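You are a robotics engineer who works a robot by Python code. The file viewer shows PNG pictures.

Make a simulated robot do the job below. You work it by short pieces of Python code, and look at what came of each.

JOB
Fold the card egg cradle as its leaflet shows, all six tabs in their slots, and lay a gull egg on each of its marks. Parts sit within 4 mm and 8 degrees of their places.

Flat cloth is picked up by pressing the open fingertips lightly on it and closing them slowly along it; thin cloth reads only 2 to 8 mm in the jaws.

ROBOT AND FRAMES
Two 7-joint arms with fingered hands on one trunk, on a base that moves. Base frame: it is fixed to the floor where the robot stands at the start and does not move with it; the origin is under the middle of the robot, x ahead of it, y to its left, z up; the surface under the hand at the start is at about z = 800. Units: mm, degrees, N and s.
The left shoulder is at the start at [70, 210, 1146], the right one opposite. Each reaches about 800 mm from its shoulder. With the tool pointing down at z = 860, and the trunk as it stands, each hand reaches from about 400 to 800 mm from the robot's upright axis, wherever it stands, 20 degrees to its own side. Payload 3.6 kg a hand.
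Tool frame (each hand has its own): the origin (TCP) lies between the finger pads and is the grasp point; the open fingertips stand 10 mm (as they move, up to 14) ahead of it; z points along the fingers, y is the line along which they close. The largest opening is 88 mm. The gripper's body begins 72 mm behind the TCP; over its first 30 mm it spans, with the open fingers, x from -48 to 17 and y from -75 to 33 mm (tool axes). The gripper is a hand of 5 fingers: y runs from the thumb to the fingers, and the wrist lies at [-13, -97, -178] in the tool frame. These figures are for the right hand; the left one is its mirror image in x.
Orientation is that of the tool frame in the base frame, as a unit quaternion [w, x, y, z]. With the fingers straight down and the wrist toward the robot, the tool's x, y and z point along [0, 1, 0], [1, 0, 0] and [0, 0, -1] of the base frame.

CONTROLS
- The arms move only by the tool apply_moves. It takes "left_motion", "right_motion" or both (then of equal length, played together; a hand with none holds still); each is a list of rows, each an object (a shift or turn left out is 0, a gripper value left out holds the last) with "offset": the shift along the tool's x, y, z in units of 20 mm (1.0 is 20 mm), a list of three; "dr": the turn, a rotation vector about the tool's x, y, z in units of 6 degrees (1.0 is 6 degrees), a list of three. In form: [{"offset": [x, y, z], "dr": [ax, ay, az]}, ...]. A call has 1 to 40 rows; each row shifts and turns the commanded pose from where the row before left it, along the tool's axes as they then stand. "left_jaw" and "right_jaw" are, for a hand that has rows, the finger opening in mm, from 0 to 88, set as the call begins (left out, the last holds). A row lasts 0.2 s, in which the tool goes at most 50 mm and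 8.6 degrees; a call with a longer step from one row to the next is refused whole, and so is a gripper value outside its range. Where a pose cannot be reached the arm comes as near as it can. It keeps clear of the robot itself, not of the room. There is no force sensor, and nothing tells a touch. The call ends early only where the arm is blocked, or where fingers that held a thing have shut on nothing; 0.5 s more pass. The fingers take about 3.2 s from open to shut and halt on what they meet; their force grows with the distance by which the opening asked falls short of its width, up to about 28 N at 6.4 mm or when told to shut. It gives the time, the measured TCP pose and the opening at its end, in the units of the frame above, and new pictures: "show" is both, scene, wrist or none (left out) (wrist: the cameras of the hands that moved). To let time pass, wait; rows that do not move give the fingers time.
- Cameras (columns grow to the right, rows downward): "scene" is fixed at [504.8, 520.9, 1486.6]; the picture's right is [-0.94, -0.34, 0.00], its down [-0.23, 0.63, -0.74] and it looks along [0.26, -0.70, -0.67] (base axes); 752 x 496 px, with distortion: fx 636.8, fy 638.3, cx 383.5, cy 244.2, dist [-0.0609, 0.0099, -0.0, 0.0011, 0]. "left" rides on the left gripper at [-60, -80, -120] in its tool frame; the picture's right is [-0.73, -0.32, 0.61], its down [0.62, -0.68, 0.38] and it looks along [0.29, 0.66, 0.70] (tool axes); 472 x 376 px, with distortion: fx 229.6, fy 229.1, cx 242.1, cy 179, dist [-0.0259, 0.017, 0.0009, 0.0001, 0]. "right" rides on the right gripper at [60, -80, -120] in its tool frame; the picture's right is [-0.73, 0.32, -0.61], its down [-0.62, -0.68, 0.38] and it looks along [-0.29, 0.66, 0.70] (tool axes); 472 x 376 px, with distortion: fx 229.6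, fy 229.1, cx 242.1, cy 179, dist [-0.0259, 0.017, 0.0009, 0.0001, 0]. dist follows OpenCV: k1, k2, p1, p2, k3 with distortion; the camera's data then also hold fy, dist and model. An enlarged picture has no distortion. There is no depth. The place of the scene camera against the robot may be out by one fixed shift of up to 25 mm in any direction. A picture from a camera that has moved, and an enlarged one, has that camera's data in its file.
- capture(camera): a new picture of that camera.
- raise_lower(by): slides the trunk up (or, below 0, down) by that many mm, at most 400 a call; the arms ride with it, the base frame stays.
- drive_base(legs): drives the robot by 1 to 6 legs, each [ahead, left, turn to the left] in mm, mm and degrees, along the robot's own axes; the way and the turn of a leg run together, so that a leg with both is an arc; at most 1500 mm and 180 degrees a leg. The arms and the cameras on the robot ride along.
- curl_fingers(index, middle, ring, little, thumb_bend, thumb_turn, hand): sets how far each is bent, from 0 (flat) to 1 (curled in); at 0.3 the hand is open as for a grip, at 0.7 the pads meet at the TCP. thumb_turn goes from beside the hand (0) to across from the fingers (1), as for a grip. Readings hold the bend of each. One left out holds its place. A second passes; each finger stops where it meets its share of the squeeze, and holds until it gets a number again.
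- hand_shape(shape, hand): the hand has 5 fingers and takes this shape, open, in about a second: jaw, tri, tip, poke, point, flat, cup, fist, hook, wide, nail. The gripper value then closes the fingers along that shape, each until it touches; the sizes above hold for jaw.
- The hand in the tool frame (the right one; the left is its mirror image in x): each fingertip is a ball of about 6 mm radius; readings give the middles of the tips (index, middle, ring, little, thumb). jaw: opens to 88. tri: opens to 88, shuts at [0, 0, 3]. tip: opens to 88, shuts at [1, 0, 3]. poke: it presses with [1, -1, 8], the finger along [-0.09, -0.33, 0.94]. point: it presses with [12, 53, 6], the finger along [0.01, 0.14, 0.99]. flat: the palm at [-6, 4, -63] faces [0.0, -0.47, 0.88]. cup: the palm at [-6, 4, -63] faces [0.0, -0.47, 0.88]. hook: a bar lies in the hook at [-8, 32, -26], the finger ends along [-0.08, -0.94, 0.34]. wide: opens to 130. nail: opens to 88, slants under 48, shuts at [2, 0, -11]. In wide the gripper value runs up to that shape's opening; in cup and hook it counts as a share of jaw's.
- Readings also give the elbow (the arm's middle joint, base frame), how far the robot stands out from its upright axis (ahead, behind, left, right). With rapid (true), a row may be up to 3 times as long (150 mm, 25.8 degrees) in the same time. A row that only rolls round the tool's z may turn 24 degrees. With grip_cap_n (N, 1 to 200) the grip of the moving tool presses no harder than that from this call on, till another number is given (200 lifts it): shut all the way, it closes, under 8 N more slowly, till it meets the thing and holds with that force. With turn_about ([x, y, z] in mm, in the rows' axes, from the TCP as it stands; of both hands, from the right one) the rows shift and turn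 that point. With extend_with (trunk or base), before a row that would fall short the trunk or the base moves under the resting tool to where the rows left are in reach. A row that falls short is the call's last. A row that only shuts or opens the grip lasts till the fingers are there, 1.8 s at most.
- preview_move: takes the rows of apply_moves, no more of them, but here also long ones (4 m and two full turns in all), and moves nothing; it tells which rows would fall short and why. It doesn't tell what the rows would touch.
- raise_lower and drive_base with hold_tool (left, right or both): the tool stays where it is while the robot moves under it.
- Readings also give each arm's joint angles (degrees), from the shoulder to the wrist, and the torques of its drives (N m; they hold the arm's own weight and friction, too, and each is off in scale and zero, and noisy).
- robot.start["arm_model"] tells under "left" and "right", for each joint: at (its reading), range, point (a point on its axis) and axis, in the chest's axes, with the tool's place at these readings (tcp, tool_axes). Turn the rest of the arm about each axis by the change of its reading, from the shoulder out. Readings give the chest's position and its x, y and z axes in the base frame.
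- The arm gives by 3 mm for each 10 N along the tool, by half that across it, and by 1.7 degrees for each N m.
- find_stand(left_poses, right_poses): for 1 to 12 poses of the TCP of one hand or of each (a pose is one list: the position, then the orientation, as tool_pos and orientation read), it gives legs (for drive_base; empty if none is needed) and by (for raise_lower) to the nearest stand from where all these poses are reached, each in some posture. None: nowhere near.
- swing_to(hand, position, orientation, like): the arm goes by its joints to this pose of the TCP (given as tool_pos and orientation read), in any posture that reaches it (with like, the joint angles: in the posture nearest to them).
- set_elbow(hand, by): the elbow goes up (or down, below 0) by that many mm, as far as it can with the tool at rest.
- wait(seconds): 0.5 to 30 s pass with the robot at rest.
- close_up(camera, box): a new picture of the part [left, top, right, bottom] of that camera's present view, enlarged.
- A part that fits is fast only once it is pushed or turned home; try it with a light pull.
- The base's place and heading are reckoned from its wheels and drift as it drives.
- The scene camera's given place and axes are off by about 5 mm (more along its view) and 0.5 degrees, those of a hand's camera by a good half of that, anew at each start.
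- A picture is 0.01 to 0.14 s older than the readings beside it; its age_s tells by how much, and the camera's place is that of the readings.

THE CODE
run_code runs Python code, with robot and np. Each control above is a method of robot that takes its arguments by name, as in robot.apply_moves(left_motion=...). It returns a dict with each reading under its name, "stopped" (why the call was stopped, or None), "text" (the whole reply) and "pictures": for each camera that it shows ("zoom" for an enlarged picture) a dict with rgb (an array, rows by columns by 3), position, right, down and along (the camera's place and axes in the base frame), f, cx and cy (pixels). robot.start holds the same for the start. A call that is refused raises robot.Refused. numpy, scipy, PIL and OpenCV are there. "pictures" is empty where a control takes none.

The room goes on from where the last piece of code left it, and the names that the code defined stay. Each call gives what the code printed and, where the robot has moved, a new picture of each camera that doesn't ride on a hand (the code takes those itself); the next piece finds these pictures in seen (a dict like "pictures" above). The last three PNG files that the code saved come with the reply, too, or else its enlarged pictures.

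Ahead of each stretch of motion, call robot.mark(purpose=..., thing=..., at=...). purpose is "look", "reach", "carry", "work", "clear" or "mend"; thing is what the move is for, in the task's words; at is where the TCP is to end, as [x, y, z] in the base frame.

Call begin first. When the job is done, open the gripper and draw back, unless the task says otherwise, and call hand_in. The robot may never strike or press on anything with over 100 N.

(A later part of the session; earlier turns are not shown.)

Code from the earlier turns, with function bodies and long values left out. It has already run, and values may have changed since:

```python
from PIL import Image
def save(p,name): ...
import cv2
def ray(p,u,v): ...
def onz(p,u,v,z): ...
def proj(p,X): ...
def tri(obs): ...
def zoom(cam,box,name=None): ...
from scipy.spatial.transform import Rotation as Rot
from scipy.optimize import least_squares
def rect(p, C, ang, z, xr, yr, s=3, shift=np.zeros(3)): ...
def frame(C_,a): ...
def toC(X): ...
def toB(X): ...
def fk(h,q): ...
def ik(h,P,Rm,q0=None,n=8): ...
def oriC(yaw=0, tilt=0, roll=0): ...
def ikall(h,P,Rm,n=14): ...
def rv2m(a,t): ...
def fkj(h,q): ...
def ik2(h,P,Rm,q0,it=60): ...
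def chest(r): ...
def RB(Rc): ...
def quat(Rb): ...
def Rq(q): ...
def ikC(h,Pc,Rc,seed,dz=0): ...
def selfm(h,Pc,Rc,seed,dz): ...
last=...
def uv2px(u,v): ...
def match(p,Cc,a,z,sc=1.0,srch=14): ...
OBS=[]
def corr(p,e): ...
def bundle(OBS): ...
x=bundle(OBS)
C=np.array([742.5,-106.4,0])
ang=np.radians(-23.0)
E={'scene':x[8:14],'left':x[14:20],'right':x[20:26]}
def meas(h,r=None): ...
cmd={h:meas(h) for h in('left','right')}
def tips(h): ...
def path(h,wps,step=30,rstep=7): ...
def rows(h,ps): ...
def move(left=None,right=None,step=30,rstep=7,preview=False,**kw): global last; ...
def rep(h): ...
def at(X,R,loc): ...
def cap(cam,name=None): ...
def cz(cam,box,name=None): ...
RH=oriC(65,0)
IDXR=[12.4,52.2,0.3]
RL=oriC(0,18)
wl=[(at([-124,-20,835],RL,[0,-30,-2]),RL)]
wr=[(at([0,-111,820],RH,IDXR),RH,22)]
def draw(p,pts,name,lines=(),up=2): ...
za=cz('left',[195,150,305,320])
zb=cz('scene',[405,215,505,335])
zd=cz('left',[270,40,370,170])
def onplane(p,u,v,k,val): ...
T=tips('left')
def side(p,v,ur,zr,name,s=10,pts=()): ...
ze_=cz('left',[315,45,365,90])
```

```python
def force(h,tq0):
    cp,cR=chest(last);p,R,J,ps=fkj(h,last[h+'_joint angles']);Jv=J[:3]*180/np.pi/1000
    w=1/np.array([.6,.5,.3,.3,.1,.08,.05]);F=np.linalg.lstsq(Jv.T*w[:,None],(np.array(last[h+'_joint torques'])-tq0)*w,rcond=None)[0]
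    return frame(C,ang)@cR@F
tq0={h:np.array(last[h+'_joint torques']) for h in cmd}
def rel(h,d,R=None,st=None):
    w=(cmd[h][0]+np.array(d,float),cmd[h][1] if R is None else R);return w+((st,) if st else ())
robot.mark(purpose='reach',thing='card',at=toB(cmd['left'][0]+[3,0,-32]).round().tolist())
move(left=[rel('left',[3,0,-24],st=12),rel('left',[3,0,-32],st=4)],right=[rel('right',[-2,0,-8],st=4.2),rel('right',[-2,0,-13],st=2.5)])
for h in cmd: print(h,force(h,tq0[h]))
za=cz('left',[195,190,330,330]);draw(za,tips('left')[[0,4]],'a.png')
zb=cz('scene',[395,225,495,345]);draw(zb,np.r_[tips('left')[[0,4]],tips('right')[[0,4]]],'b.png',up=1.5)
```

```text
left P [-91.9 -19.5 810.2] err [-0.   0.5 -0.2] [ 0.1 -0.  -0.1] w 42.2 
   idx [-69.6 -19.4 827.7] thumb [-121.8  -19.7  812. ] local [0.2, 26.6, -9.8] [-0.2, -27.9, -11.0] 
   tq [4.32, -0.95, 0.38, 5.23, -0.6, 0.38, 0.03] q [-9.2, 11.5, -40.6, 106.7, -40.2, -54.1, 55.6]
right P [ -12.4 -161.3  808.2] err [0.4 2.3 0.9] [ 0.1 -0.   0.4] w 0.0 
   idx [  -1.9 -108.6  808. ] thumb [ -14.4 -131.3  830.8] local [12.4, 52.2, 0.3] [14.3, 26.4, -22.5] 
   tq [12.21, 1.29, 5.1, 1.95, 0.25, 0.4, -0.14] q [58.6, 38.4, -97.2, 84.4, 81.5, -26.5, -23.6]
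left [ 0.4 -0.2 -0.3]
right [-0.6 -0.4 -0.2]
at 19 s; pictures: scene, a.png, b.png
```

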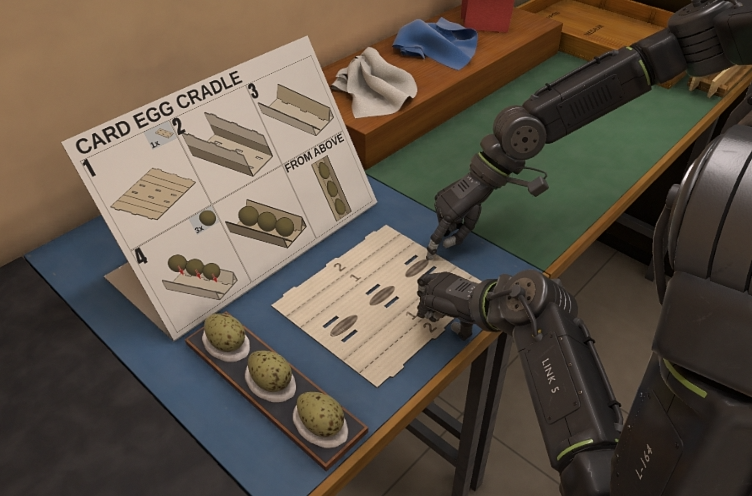

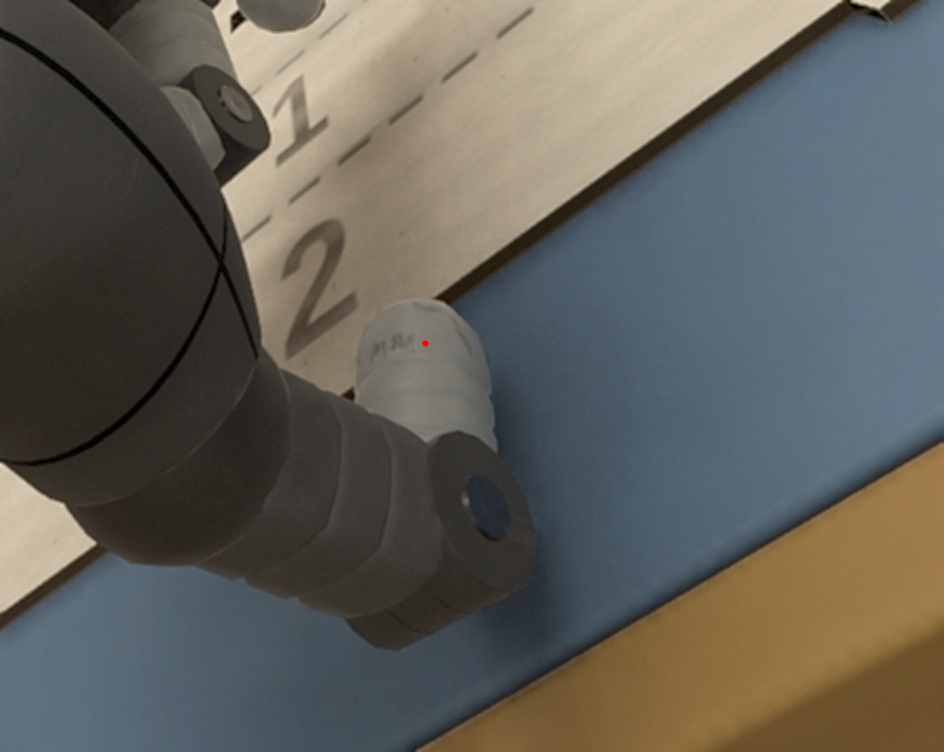

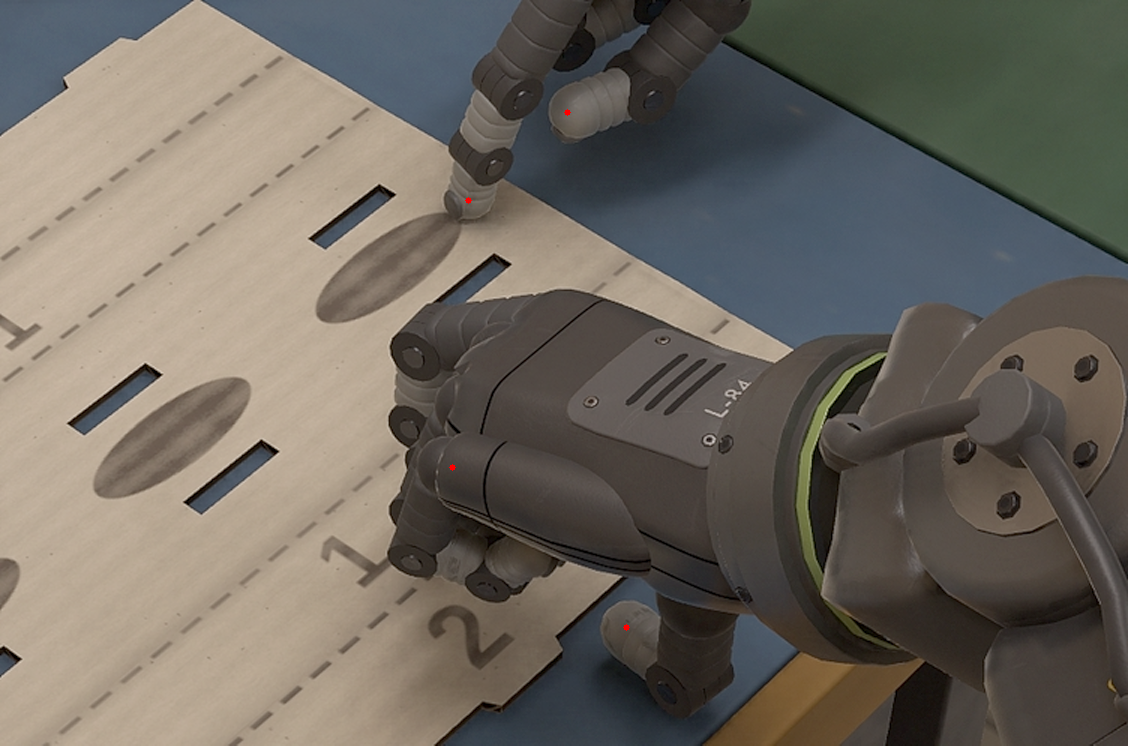

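```python
tq0={h:np.array(last[h+'_joint torques']) for h in cmd}
move(left=[rel('left',[2,0,-5],st=2.7)],right=[rel('right',[0,-1,-3.5],st=2)])
for h in cmd: print(h,force(h,tq0[h]))
za=cz('left',[195,190,330,330]);draw(za,tips('left')[[0,4]],'a.png')
zb=cz('scene',[395,225,495,345]);draw(zb,np.r_[tips('left')[[0,4]],tips('right')[[0,4]]],'b.png',up=1.5)
zd=cz('right',[90,0,200,80]);draw(zd,tips('left')[[0,4]],'c.png')
```

```text
left P [-89.3 -21.5 805.3] err [ 0.6 -1.5 -0.1] [ 0.1 -0.  -0.1] w 42.2 
   idx [-67.  -21.4 822.8] thumb [-119.2  -21.6  807.1] local [0.2, 26.6, -9.8] [-0.2, -27.9, -11.0] 
   tq [5.12, -1.12, 0.29, 5.01, -0.71, 0.38, 0.05] q [-7.6, 12.5, -42.4, 105.5, -40.3, -54.7, 58.0]
right P [ -12.6 -163.4  805.9] err [0.3 1.2 2.1] [ 0.3 -0.   0.2] w 0.0 
   idx [  -1.1 -109.8  807.2] thumb [ -14.5 -133.6  828.6] local [12.1, 53.5, -1.0] [14.3, 26.4, -22.5] 
   tq [10.91, 0.96, 4.42, 1.3, 0.19, 0.2, -0.16] q [58.3, 38.5, -97.2, 84.3, 81.8, -26.2, -24.1]
left [ 0.9 -0.1 -0.4]
right [ 0.4  0.4 -3.2]
at 20 s; pictures: scene, a.png, b.png, c.png
```

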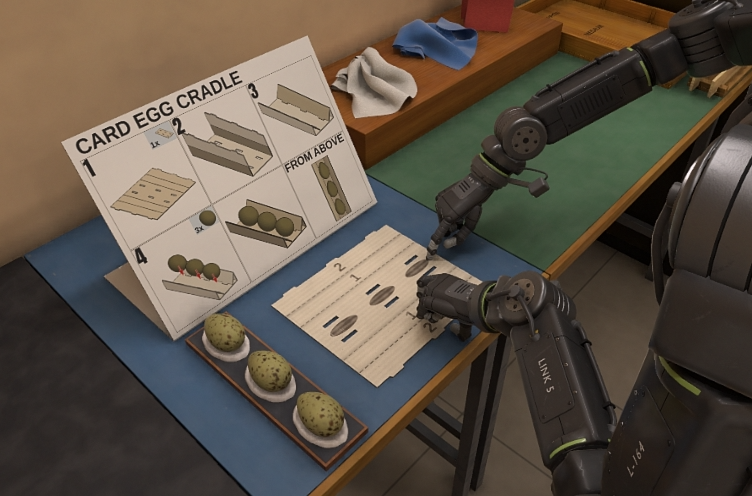

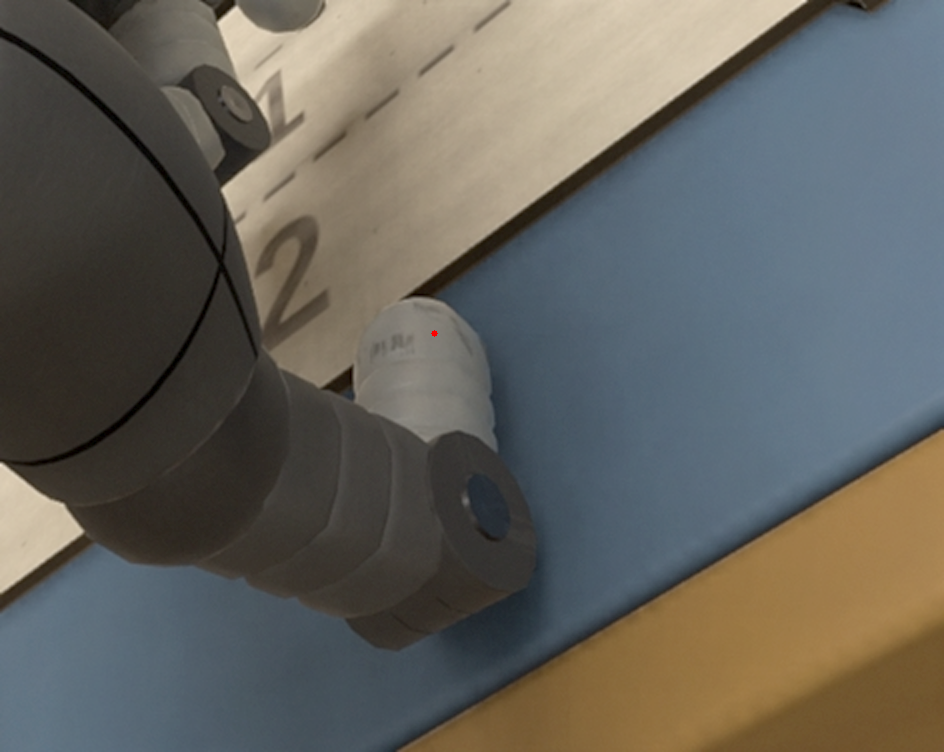

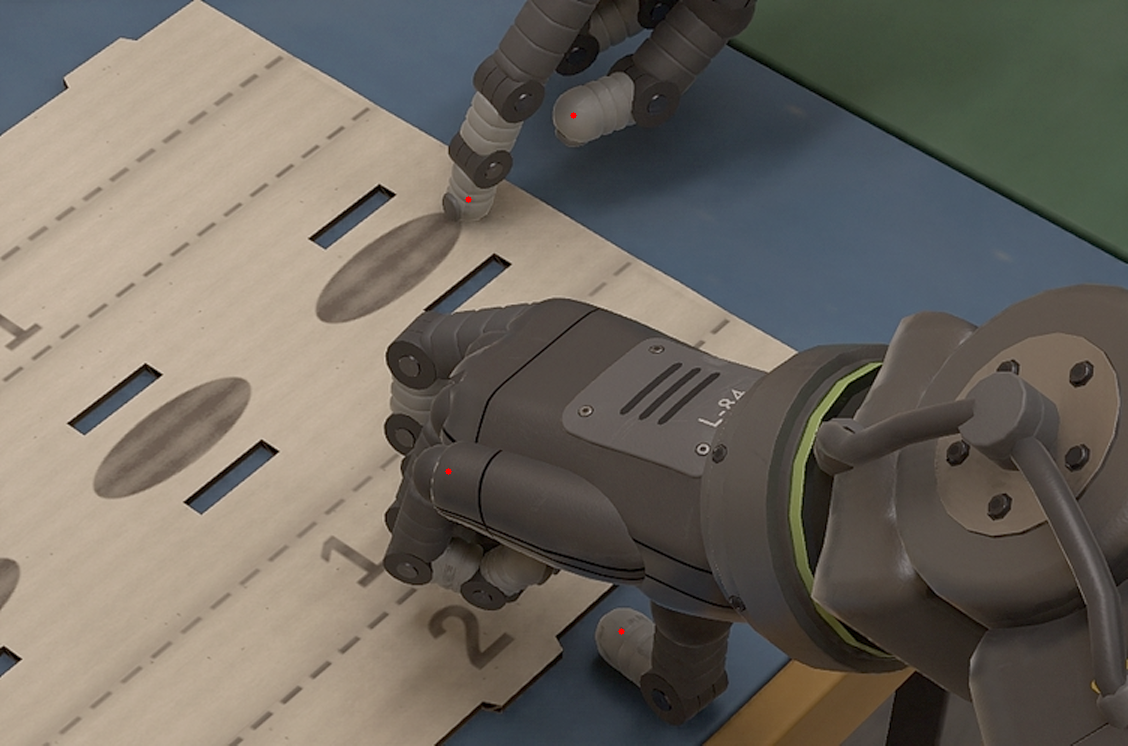

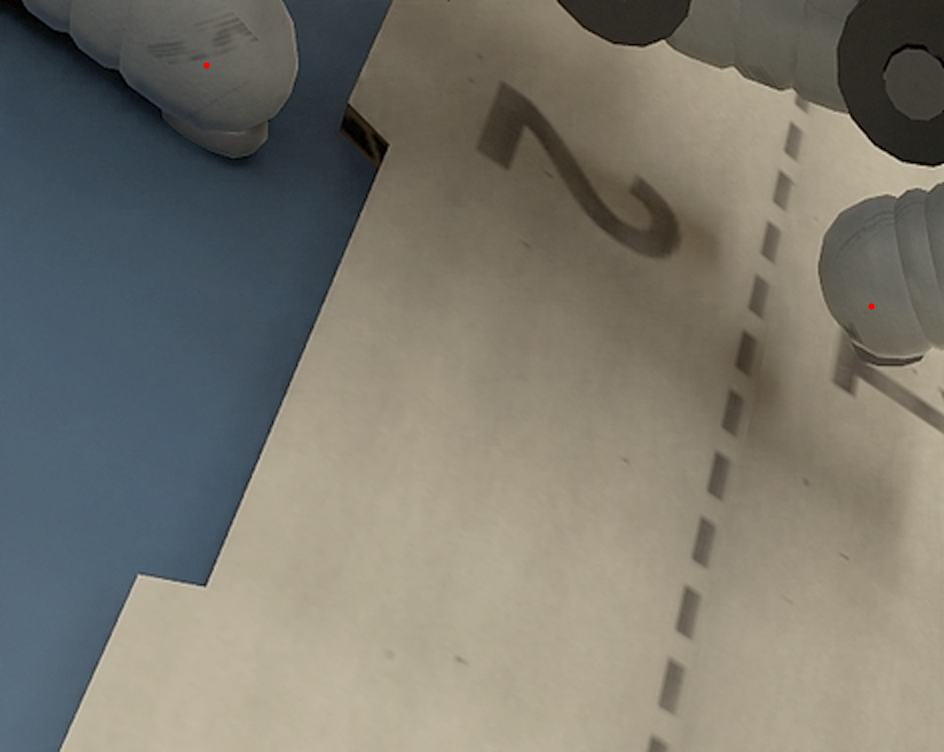

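```python
robot.mark(purpose='work',thing='near side of the card',at=toB(cmd['left'][0]+[4,0,-2]).round().tolist())
move(left=[rel('left',[3,-3,-2.2],st=2.5)],right=[rel('right',[-0.7,-1.5,-3],st=2)])
for h in cmd: print(h,force(h,tq0[h]))
zd=cz('right',[90,0,200,80]);draw(zd,tips('left')[[0,4]],'c.png')
```

```text
left P [-86.6 -23.5 803.7] err [ 0.3 -0.5  0.5] [ 0.2  0.2 -0.1] w 42.3 
   idx [-64.3 -23.4 821.2] thumb [-116.9  -23.5  806.9] local [0.2, 26.6, -9.8] [0.0, -27.9, -12.3] 
   tq [4.51, -0.88, 0.44, 3.73, -0.08, 0.21, 0.01] q [-6.9, 11.9, -42.3, 104.5, -39.8, -54.6, 57.7]
right P [ -13.3 -164.2  804.5] err [0.2 1.8 3.7] [ 0.8 -0.2  0.4] w 0.0 
   idx [  -1.1 -109.4  806.2] thumb [ -15.4 -134.6  827.4] local [11.8, 55.0, -0.9] [14.3, 26.4, -22.5] 
   tq [8.88, 1.02, 2.77, 0.44, -0.05, -0.42, -0.22] q [57.8, 38.6, -96.8, 83.7, 83.1, -25.7, -25.9]
left [ 2.1 -1.  -5. ]
right [-0.  -0.4 -8. ]
at 21 s; pictures: scene, c.png
```

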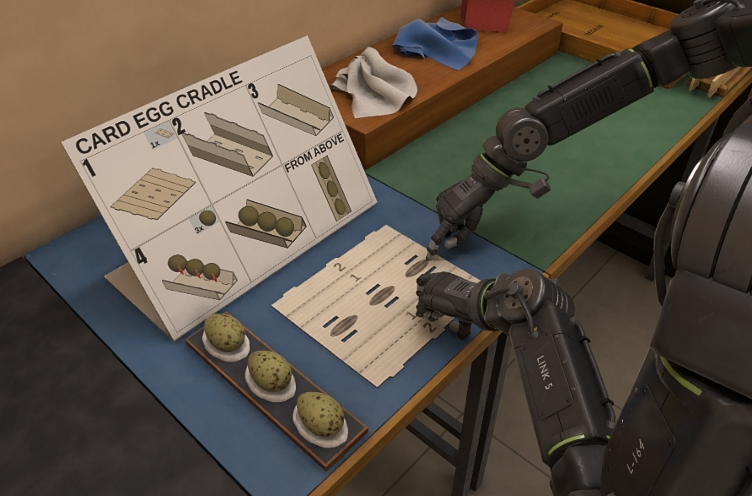

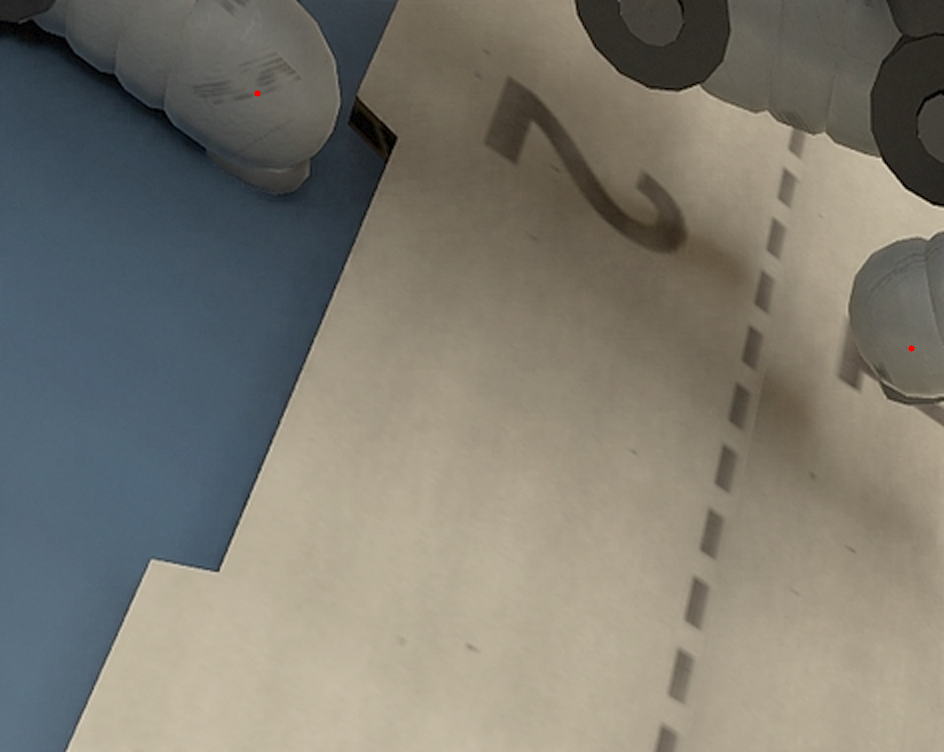

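```python
move(left=[rel('left',[8,-1,0.4],st=2.1)])
for h in cmd: print(h,force(h,tq0[h]))
zd=cz('right',[90,0,200,80]);draw(zd,tips('left')[[0,4]],'c.png')
za=cz('left',[195,190,330,330]);draw(za,tips('left')[[0,4]],'a.png')
```

```text
left P [-80.7 -24.9 804.2] err [-1.8 -0.9  0.6] [ 0.2  0.2 -0.1] w 42.6 
   idx [-58.4 -24.8 821.7] thumb [-112.1  -25.7  805.9] local [0.2, 26.6, -9.8] [-0.8, -29.4, -11.2] 
   tq [6.89, -0.44, 0.92, 4.18, -0.53, 0.45, 0.04] q [-4.6, 12.6, -43.7, 103.5, -38.6, -55.8, 58.7]
left [ 5.2 -0.9 -4.3]
right [-1.9 -2.3 -7.1]
at 23 s; pictures: scene, c.png, a.png
```

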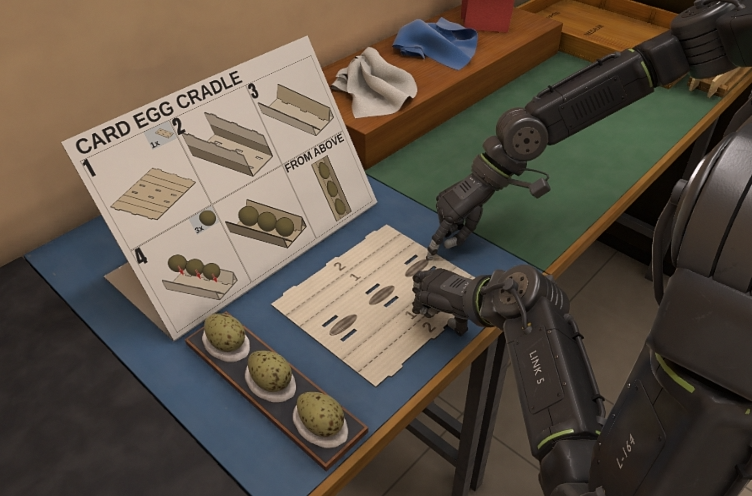

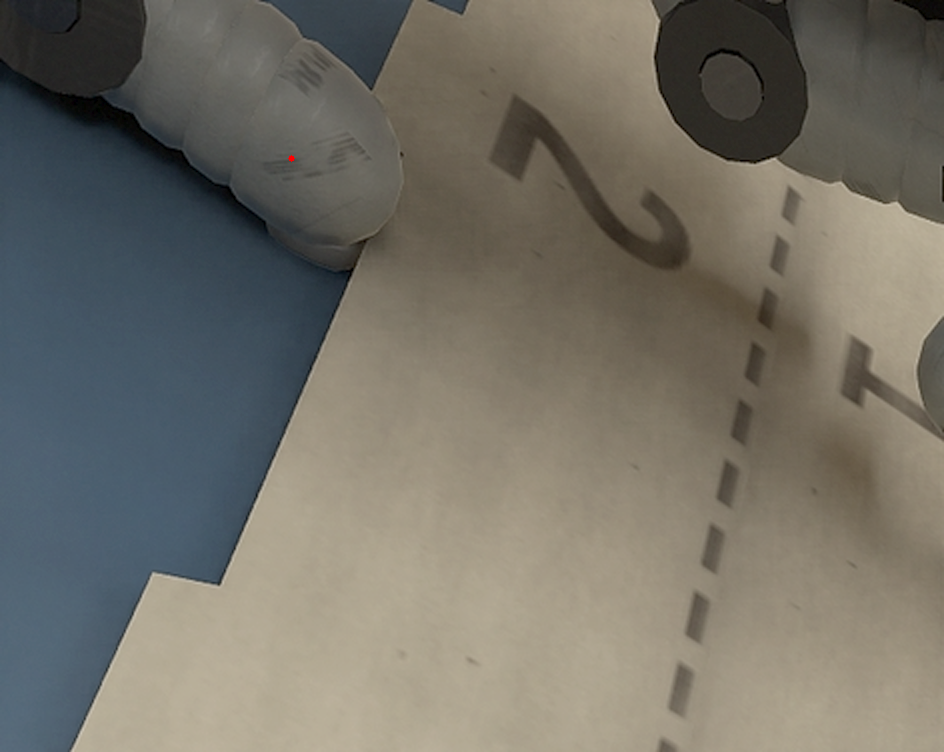

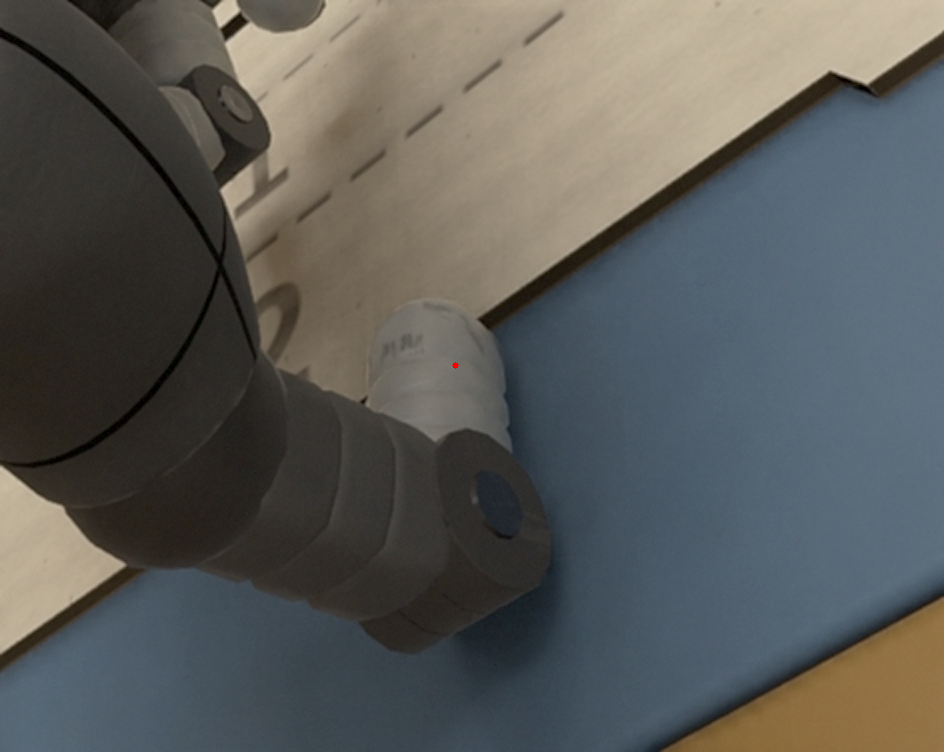

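```python
move(left=[rel('left',[0.5,0,3],st=1.6),rel('left',[2,0,10],st=2.5)])
for h in cmd: print(h,force(h,tq0[h]))
zd=cz('right',[65,0,265,175]);draw(zd,tips('left')[[0,4]],'c.png')
za=cz('left',[195,190,330,330]);draw(za,tips('left')[[0,4]],'a.png')
```

```text
left P [-76.6 -25.3 812.7] err [ 0.3 -1.3 -0.9] [ 0.1 -0.2 -0.1] w 42.3 
   idx [-54.4 -25.2 830.3] thumb [-106.4  -25.4  815.8] local [0.2, 26.6, -9.8] [-0.1, -27.4, -12.2] 
   tq [4.84, -0.65, 0.66, 5.5, -0.58, 0.28, 0.01] q [-4.4, 12.5, -43.6, 104.8, -38.1, -56.7, 57.7]
left [-0.4  0.6  0.6]
right [-2.5 -2.8 -8.2]
at 24 s; pictures: scene, c.png, a.png
```

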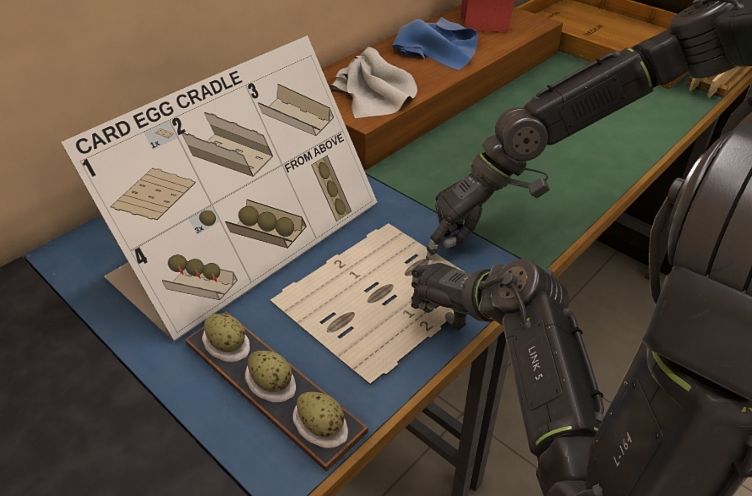

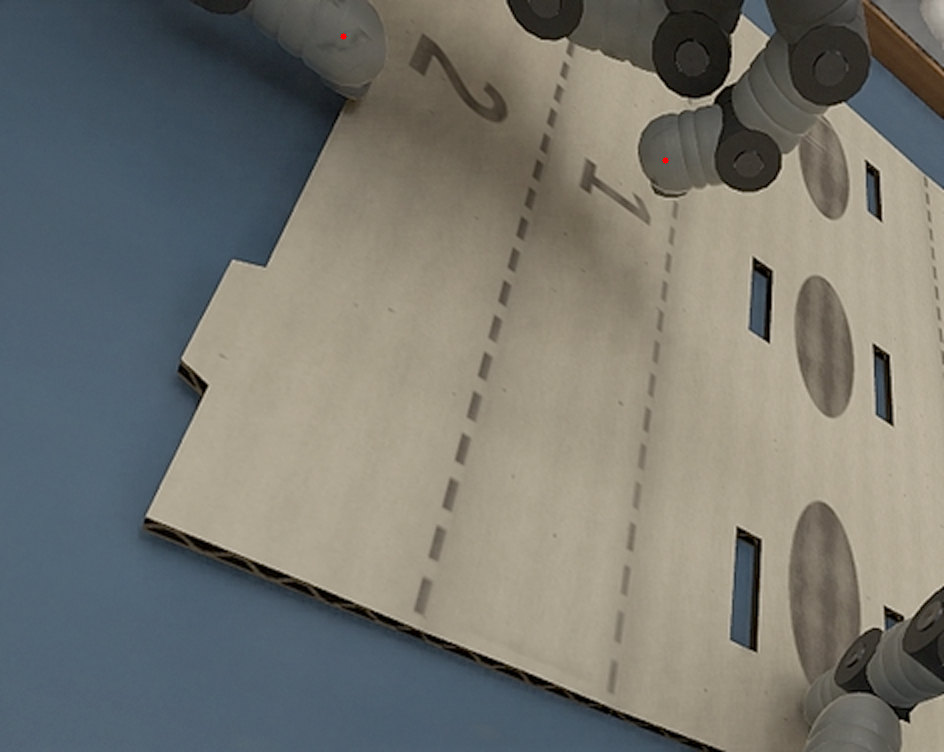

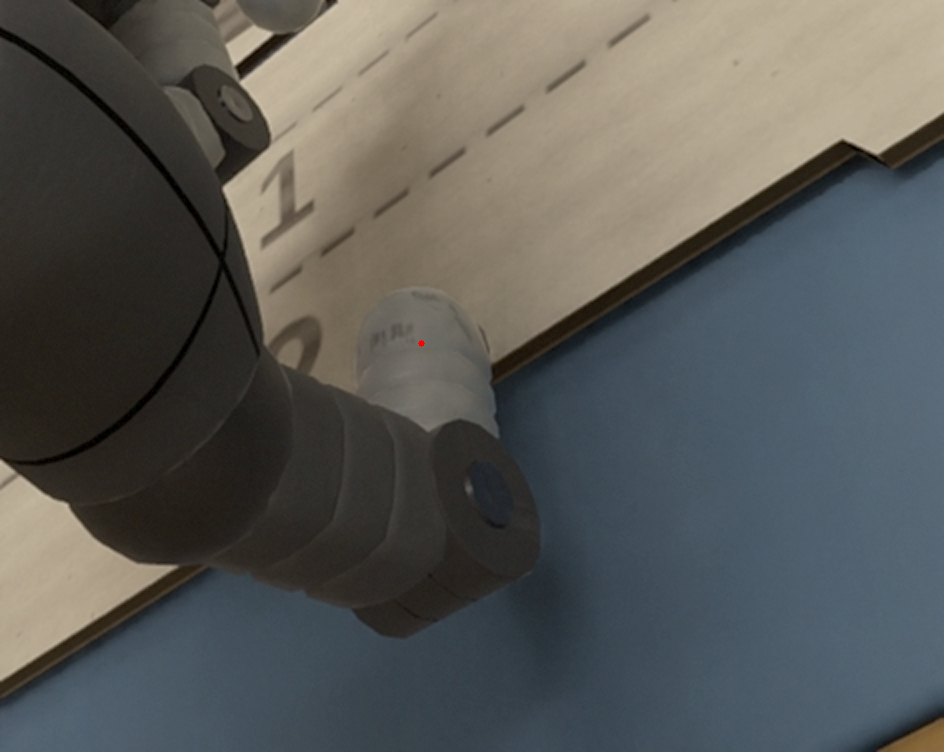

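```python
def bundle(OBS,zp=1.7):
    n=len(OBS)
    def f(x):
        E={'scene':x[8:14],'left':x[14:20],'right':x[20:26]};res=[(x[2]-zp)/0.6]
        for i,(cam,p,ep,o) in enumerate(OBS):
            pv=x[26+6*i:32+6*i];c=np.array([747,-104,800.])+x[:3];a=np.radians(-22.65+x[3]);s=1+x[4]/100
            if ep==0: c=c+[x[5],x[6],0];a+=np.radians(x[7])
            X=np.array([[k[0]*s,k[1]*s,0] for k in o])@frame(0,a)+c
            d=np.linalg.norm(c-p['position'])
            res+=list(((proj(corr(p,E[cam]+pv),X)-np.array([k[2] for k in o]))*d/p['f']/0.2).ravel())+list(pv/[1,1,1,.12,.12,.12])
        res+=list(x[5:8]/[4,4,.5])+list(E['scene']/[20,20,20,.4,.4,.4])+list(E['left']/[1,1,2.5,.25,.25,.25])+list(E['right']/[1.5,1.5,2.5,.25,.25,.25])
        return np.array(res)
    r=least_squares(f,np.zeros(26+6*n));sd=np.sqrt(np.diag(np.linalg.inv(r.jac.T@r.jac)))
    with np.printoptions(precision=2): print(r.cost,len(r.fun),'\n',r.x[:8],sd[:8],'\n',r.x[8:26].reshape(3,6))
    return r.x
x=bundle(OBS);E={'scene':x[8:14],'left':x[14:20],'right':x[20:26]}
SC=1+x[4]/100;ZT=800+x[2];print(toC(np.array([747,-104,800.])+x[:3]),SC,ZT)
H1,W1,W2,TAB,HLs,TH=43*SC,30*SC,32.5*SC,4*SC,123.9*SC,2.8
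def cardpt(st,s,v,d=0):
    # st: u,v,yaw,n1,n2,f1,f2 ; s signed flat coordinate; d depth below top face; hinges at mid thickness
    sg=1 if s>0 else -1;a=abs(s);a1,a2=np.radians(st[5:7] if s>0 else st[3:5]);o=TH/2-d
    if a<=H1: r,z,t=a,0,0
    elif a<=H1+W1: r,z,t=H1+(a-H1)*np.cos(a1),(a-H1)*np.sin(a1),a1
    else: t=a1+a2;r,z=H1+W1*np.cos(a1)+(a-H1-W1)*np.cos(t),W1*np.sin(a1)+(a-H1-W1)*np.sin(t)
    r-=o*np.sin(t);z+=o*np.cos(t)
    return np.array([sg*r,v,z])@frame(0,np.radians(st[2]))+[st[0],st[1],ZT-TH/2]
def cardlines(st):
    L=[];e=H1+W1+W2
    for v in(-HLs,HLs):
        L.append([cardpt(st,s,v) for s in(-e,-H1-W1-.01,-H1-W1,-H1-.01,-H1,H1,H1+.01,H1+W1,H1+W1+.01,e)])
    for sg in(-1,1):
        l=[cardpt(st,sg*e,-HLs)]
        for c in(-87.2*SC,0,87.2*SC):
            l+=[cardpt(st,sg*e,c-13),cardpt(st,sg*(e+TAB),c-11.2),cardpt(st,sg*(e+TAB),c+11.2),cardpt(st,sg*e,c+13)]
            L.append([cardpt(st,sg*a*SC,c+b*SC) for a,b in((16,-14),(16,14),(22,14),(22,-14),(16,-14))])
        L.append(l+[cardpt(st,sg*e,HLs)])
    return L
zs=cz('scene',[260,210,500,400]);st=np.array([3,0,-1.8,0,0,0,0]);draw(zs,[],'a.png',cardlines(st),up=2)
z1=cz('scene',[330,335,430,400]);draw(z1,[],'b.png',up=1.5)
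```

```text
43.66912936555151 176 
 [-4.5  -1.81  1.79 -0.32  1.73  5.41  1.99  0.02] [1.22 1.09 0.57 0.16 0.28 1.18 1.18 0.11] 
 [[-10.74 -13.24  -1.66   0.11   0.3    0.28]
 [  0.03  -0.3   -1.9    0.13  -0.1   -0.12]
 [ -0.23  -0.93   3.49   0.25  -0.01  -0.2 ]]
[ -0.2   0.5 801.8] 1.017264723497566 801.7865754542062
at 24 s; pictures: a.png, b.png
```

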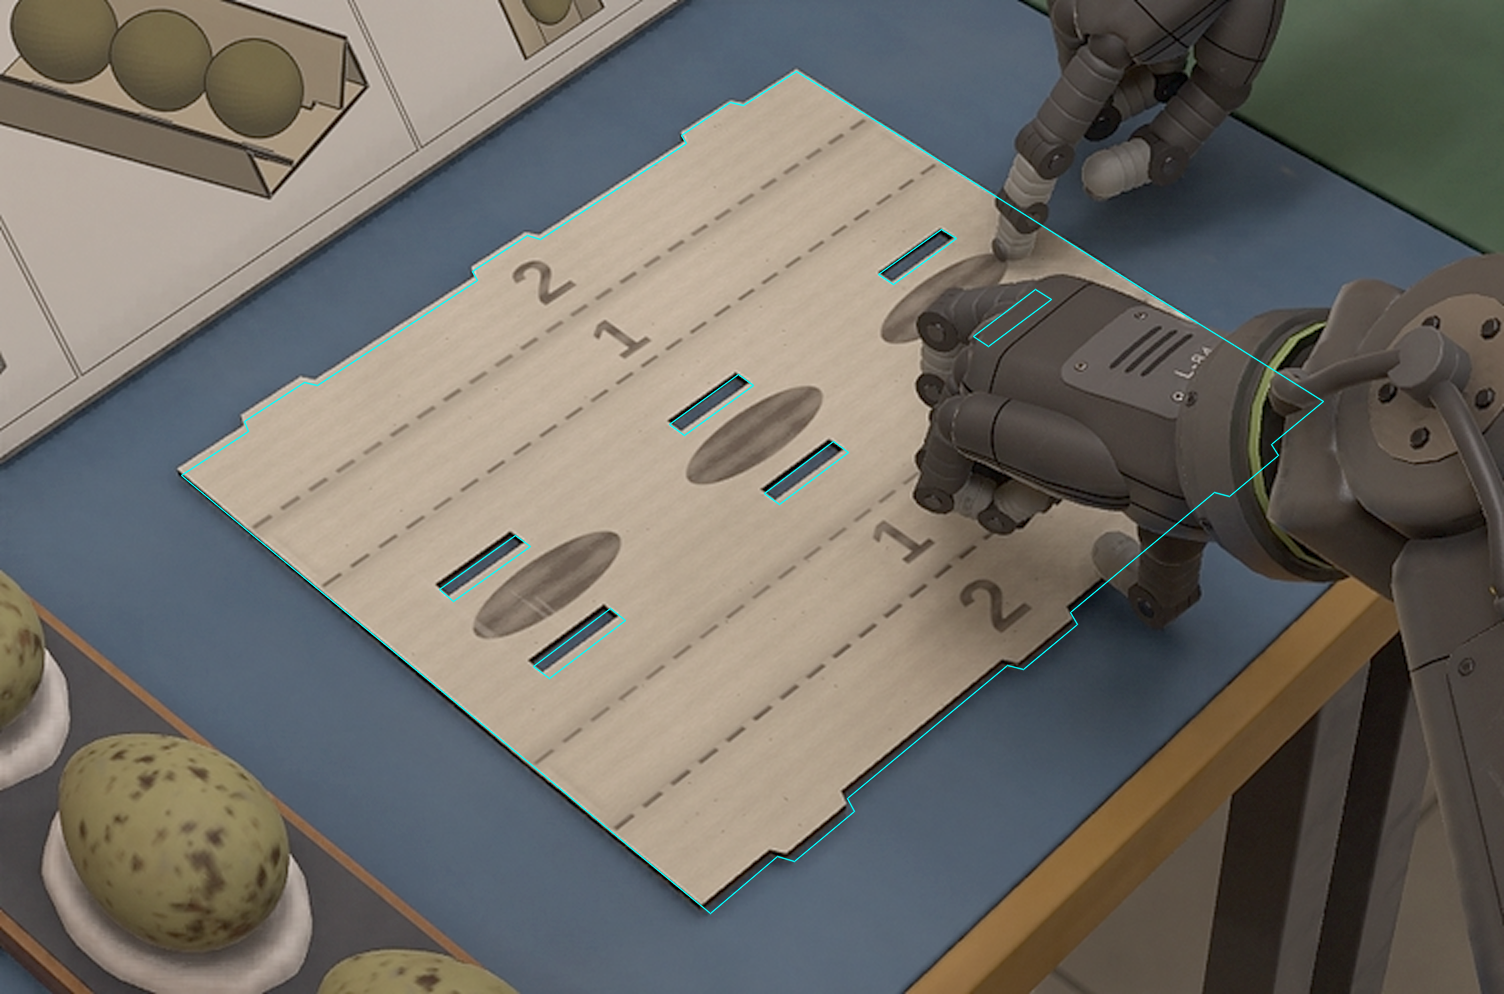

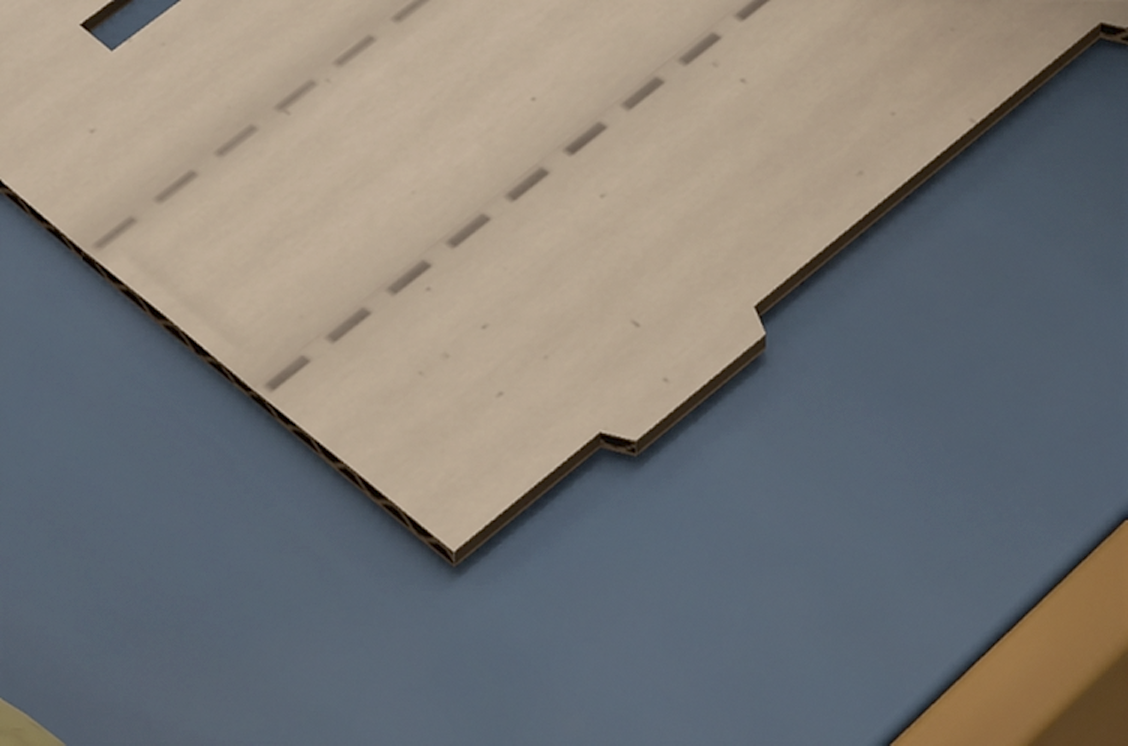

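```python
EE=H1+W1+W2
def fit(obs,st0,free,pr=True):
    # obs: (pic,u,v,s,vv,d)
    pics=[];[pics.append(o[0]) for o in obs if not any(o[0] is q for q in pics)]
    def f(x):
        s=np.array(st0,float);s[free]=x[:len(free)];res=[]
        for o in obs:
            i=[k for k,q in enumerate(pics) if q is o[0]][0];X=toB(cardpt(s,*o[3:]))+x[len(free)+3*i:len(free)+3*i+3]
            res+=list((proj(o[0],X)[0]-o[1:3])*np.linalg.norm(X-o[0]['position'])/o[0]['f']/0.3)
        for i,q in enumerate(pics): res+=list(x[len(free)+3*i:len(free)+3*i+3]/(0.1 if q['position'][2]>1400 else 1.2))
        return np.array(res)
    r=least_squares(f,np.r_[np.array(st0,float)[free],np.zeros(3*len(pics))]);s=np.array(st0,float);s[free]=r.x[:len(free)]
    if pr: print('st',s,'cam',r.x[len(free):],'res',(r.fun[:2*len(obs)]*.3))
    return s
tc=87.2*SC
zd=cz('right',[65,0,265,175],'c.png')
obs=[(zs,177/2,470/2,EE,HLs),(zs,796/2,70/2,EE,-HLs),(z1,111/1.5,50/1.5,-22*SC,tc+14*SC),(z1,455/1.5,552/1.5,-EE,HLs),(z1,601/1.5,433/1.5,-EE,tc+13),(z1,755/1.5,307/1.5,-EE,tc-13),
(zd,146/2,517/2,-EE,-HLs),(zd,266/2,266/2,-EE,-tc+13),(zd,208/2,385/2,-EE,-tc-13),(zd,730/2,640/2,-22*SC,-tc-14*SC),(zd,737/2,528/2,-22*SC,-tc+14*SC),(zd,750/2,331/2,-22*SC,-14*SC),(zd,892/2,424/2,22*SC,-14*SC)]
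st=fit(obs,st,[0,1,2,3]);print(cardpt(st,-EE,-25))
```

```text
st [ 4.3 -0.1 -2.2  1.3  0.   0.   0. ] cam [-0.   0.  -0.   0.  -0.   0.  -0.5 -1.9  1.8] res [ 0.3 -0.1 -0.1 -0.5  0.2  0.5 -0.1  0.1  0.  -0.1 -0.2 -0.   0.1  0.
 -0.1  0.3  0.3 -0.1 -0.1  0.1 -0.2 -0.7 -0.7 -0.6  0.5  0.9]
[-103.8  -21.   803.3]
at 24 s; pictures: c.png
```

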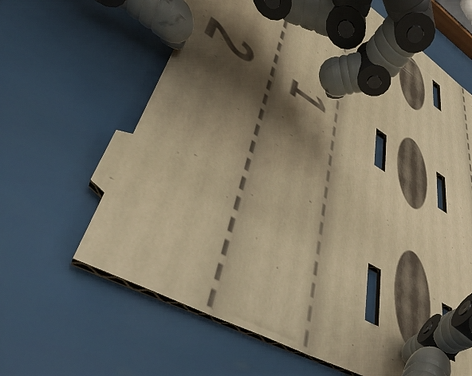

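```python
robot.mark(purpose='mend',thing='near side of the card',at=toB(cmd['left'][0]+[-7,-3,8]).round().tolist())
move(left=[rel('left',[-7,-3,8],st=12)])
move(left=[rel('left',[0,0,0])],left_jaw=58)
tq0['left']=np.array(last['left_joint torques'])
zd=cz('right',[65,0,265,175]);draw(zd,tips('left')[[0,4]],'c.png')
cap('left','a.png');
```

```text
left P [-81.8 -28.1 819.5] err [ 2.  -1.1 -2.1] [ 0.1 -0.2 -0.1] w 41.8 
   idx [-59.6 -28.  837.1] thumb [-110.9  -28.6  821.4] local [0.2, 26.6, -9.8] [-0.5, -27.0, -10.9] 
   tq [4.58, -1.28, 0.58, 5.46, -0.72, 0.31, 0.01] q [-5.1, 12.4, -43.9, 106.8, -38.4, -58.1, 56.8]
left P [-81.9 -28.  819.5] err [ 2.  -1.  -2.1] [ 0.1 -0.2 -0.1] w 58.1 
   idx [-49.3 -27.8 835.7] thumb [-117.8  -27.7  814. ] local [0.3, 36.0, -5.2] [0.2, -35.9, -6.0] 
   tq [5.24, -0.88, 0.62, 5.24, -0.65, 0.33, 0.03] q [-5.1, 12.4, -43.9, 106.9, -38.4, -58.1, 56.8]
at 26 s; pictures: scene, c.png, a.png
```

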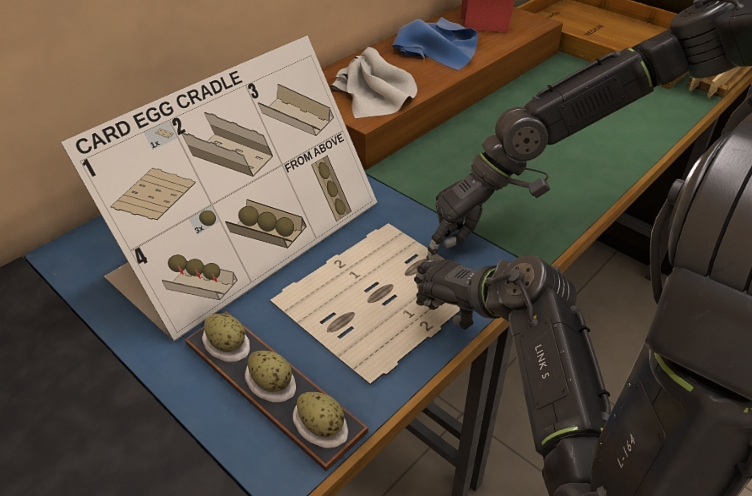

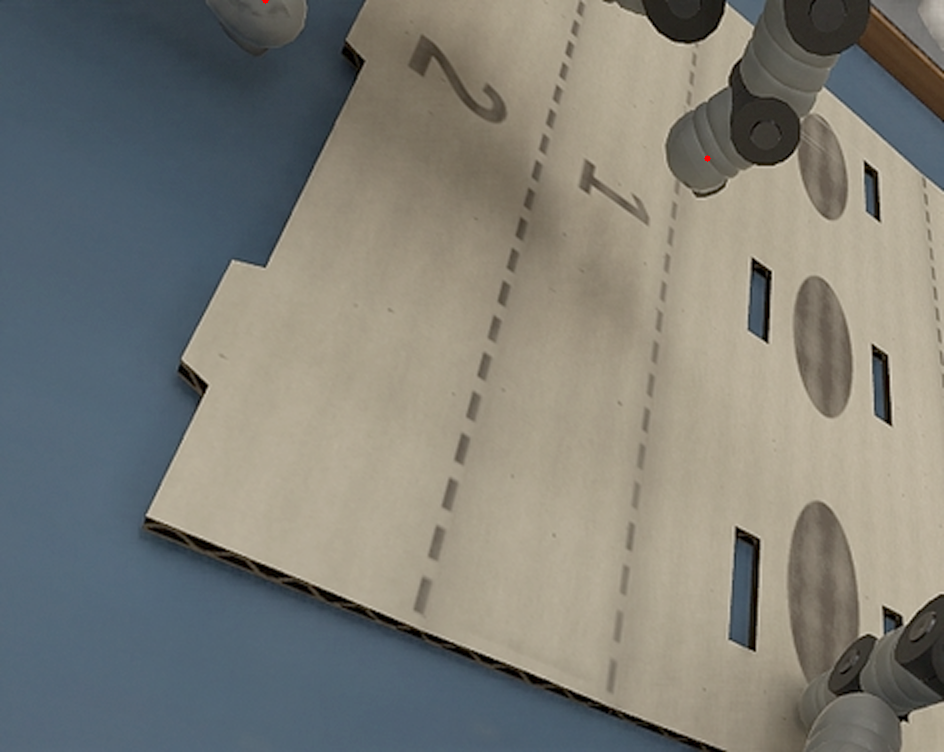

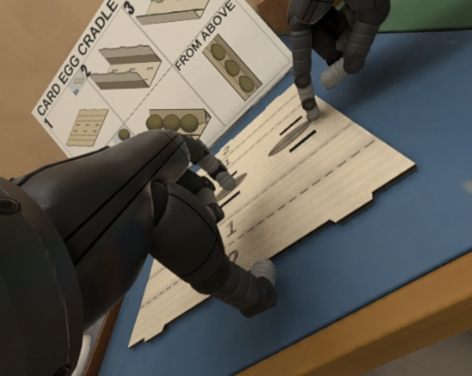

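```python
THL=[-0.8,-49.4,0.5]
def tw(u,v,z,R=None,st=None,loc=None):
    R=RL if R is None else R;w=(at([u,v,z],R,THL if loc is None else loc),R);return w+((st,) if st else ())
move(left=[tw(-115,-32,807.5,st=4)],right=[rel('right',[0,0,-2],st=1)],left_jaw=88)
print(force('right',tq0['right']));tq0['left']=np.array(last['left_joint torques'])
THL=last['left_fingertips'][4]
hu=-40.2
def arc(a,r=61.2): a=np.radians(a+2.7);return hu-r*np.cos(a)-7.6,800.4+r*np.sin(a)+2.2
robot.mark(purpose='work',thing='near side of the card, fold 1',at=toB(tw(arc(22)[0],-32,arc(22)[1])[0]).round().tolist())
w=[tw(-112.5,-32,805.3,st=2),tw(-109,-32,805.3,st=1.8)]+[tw(arc(a)[0],-32,arc(a)[1],st=10) for a in(2,4,7,10,14,18,22)]
move(left=w)
for h in cmd: print(h,force(h,tq0[h]))
zd=cz('right',[65,0,265,175]);draw(zd,tips('left')[[0,4]],'c.png')
zs=cz('scene',[260,210,500,400]);draw(zs,tips('left')[[4]],'a.png',cardlines(st),up=1.5)
```

```text
left P [-66.8 -30.1 821.2] err [ 1.3  1.1 -2. ] [ 0.3 -0.1  0. ] w 79.6 
   idx [-19.8 -30.2 834.5] thumb [-115.   -31.1  805.2] local [0.0, 48.9, 2.0] [-1.1, -50.7, 0.2] 
   tq [6.49, -0.96, 0.87, 5.44, -0.57, 0.29, -0.01] q [-1.4, 12.7, -45.3, 105.1, -36.2, -59.4, 57.6]
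right P [ -13.2 -164.2  805.6] err [0.3 1.8 6.8] [ 1.4 -0.4 -0.1] w 80.8 
   idx [  -1.4 -111.1  806.9] thumb [ -15.1 -134.8  828.8] local [11.8, 53.1, 0.0] [14.3, 26.4, -22.5] 
   tq [6.6, 0.92, 0.37, 0.4, -0.2, -1.33, -0.32] q [57.6, 38.8, -96.6, 84.0, 82.9, -25.2, -25.5]
[ -2.3  -1.2 -12.6]
left P [-55.5 -30.3 844.8] err [-0.2  0.6  0.8] [ 0.1 -0.2 -0.1] w 77.1 
   idx [ -8.4 -30.4 858.1] thumb [-103.1  -30.2  828.3] local [0.0, 48.9, 2.0] [-0.1, -50.4, 0.8] 
   tq [6.83, -1.34, 0.82, 5.17, -0.68, 0.34, 0.03] q [0.4, 12.3, -44.3, 107.5, -33.2, -62.0, 54.1]
left [ 1.1 -0.3 -0.5]
right [ -1.8  -0.5 -13.7]
at 32 s; pictures: scene, c.png, a.png
```

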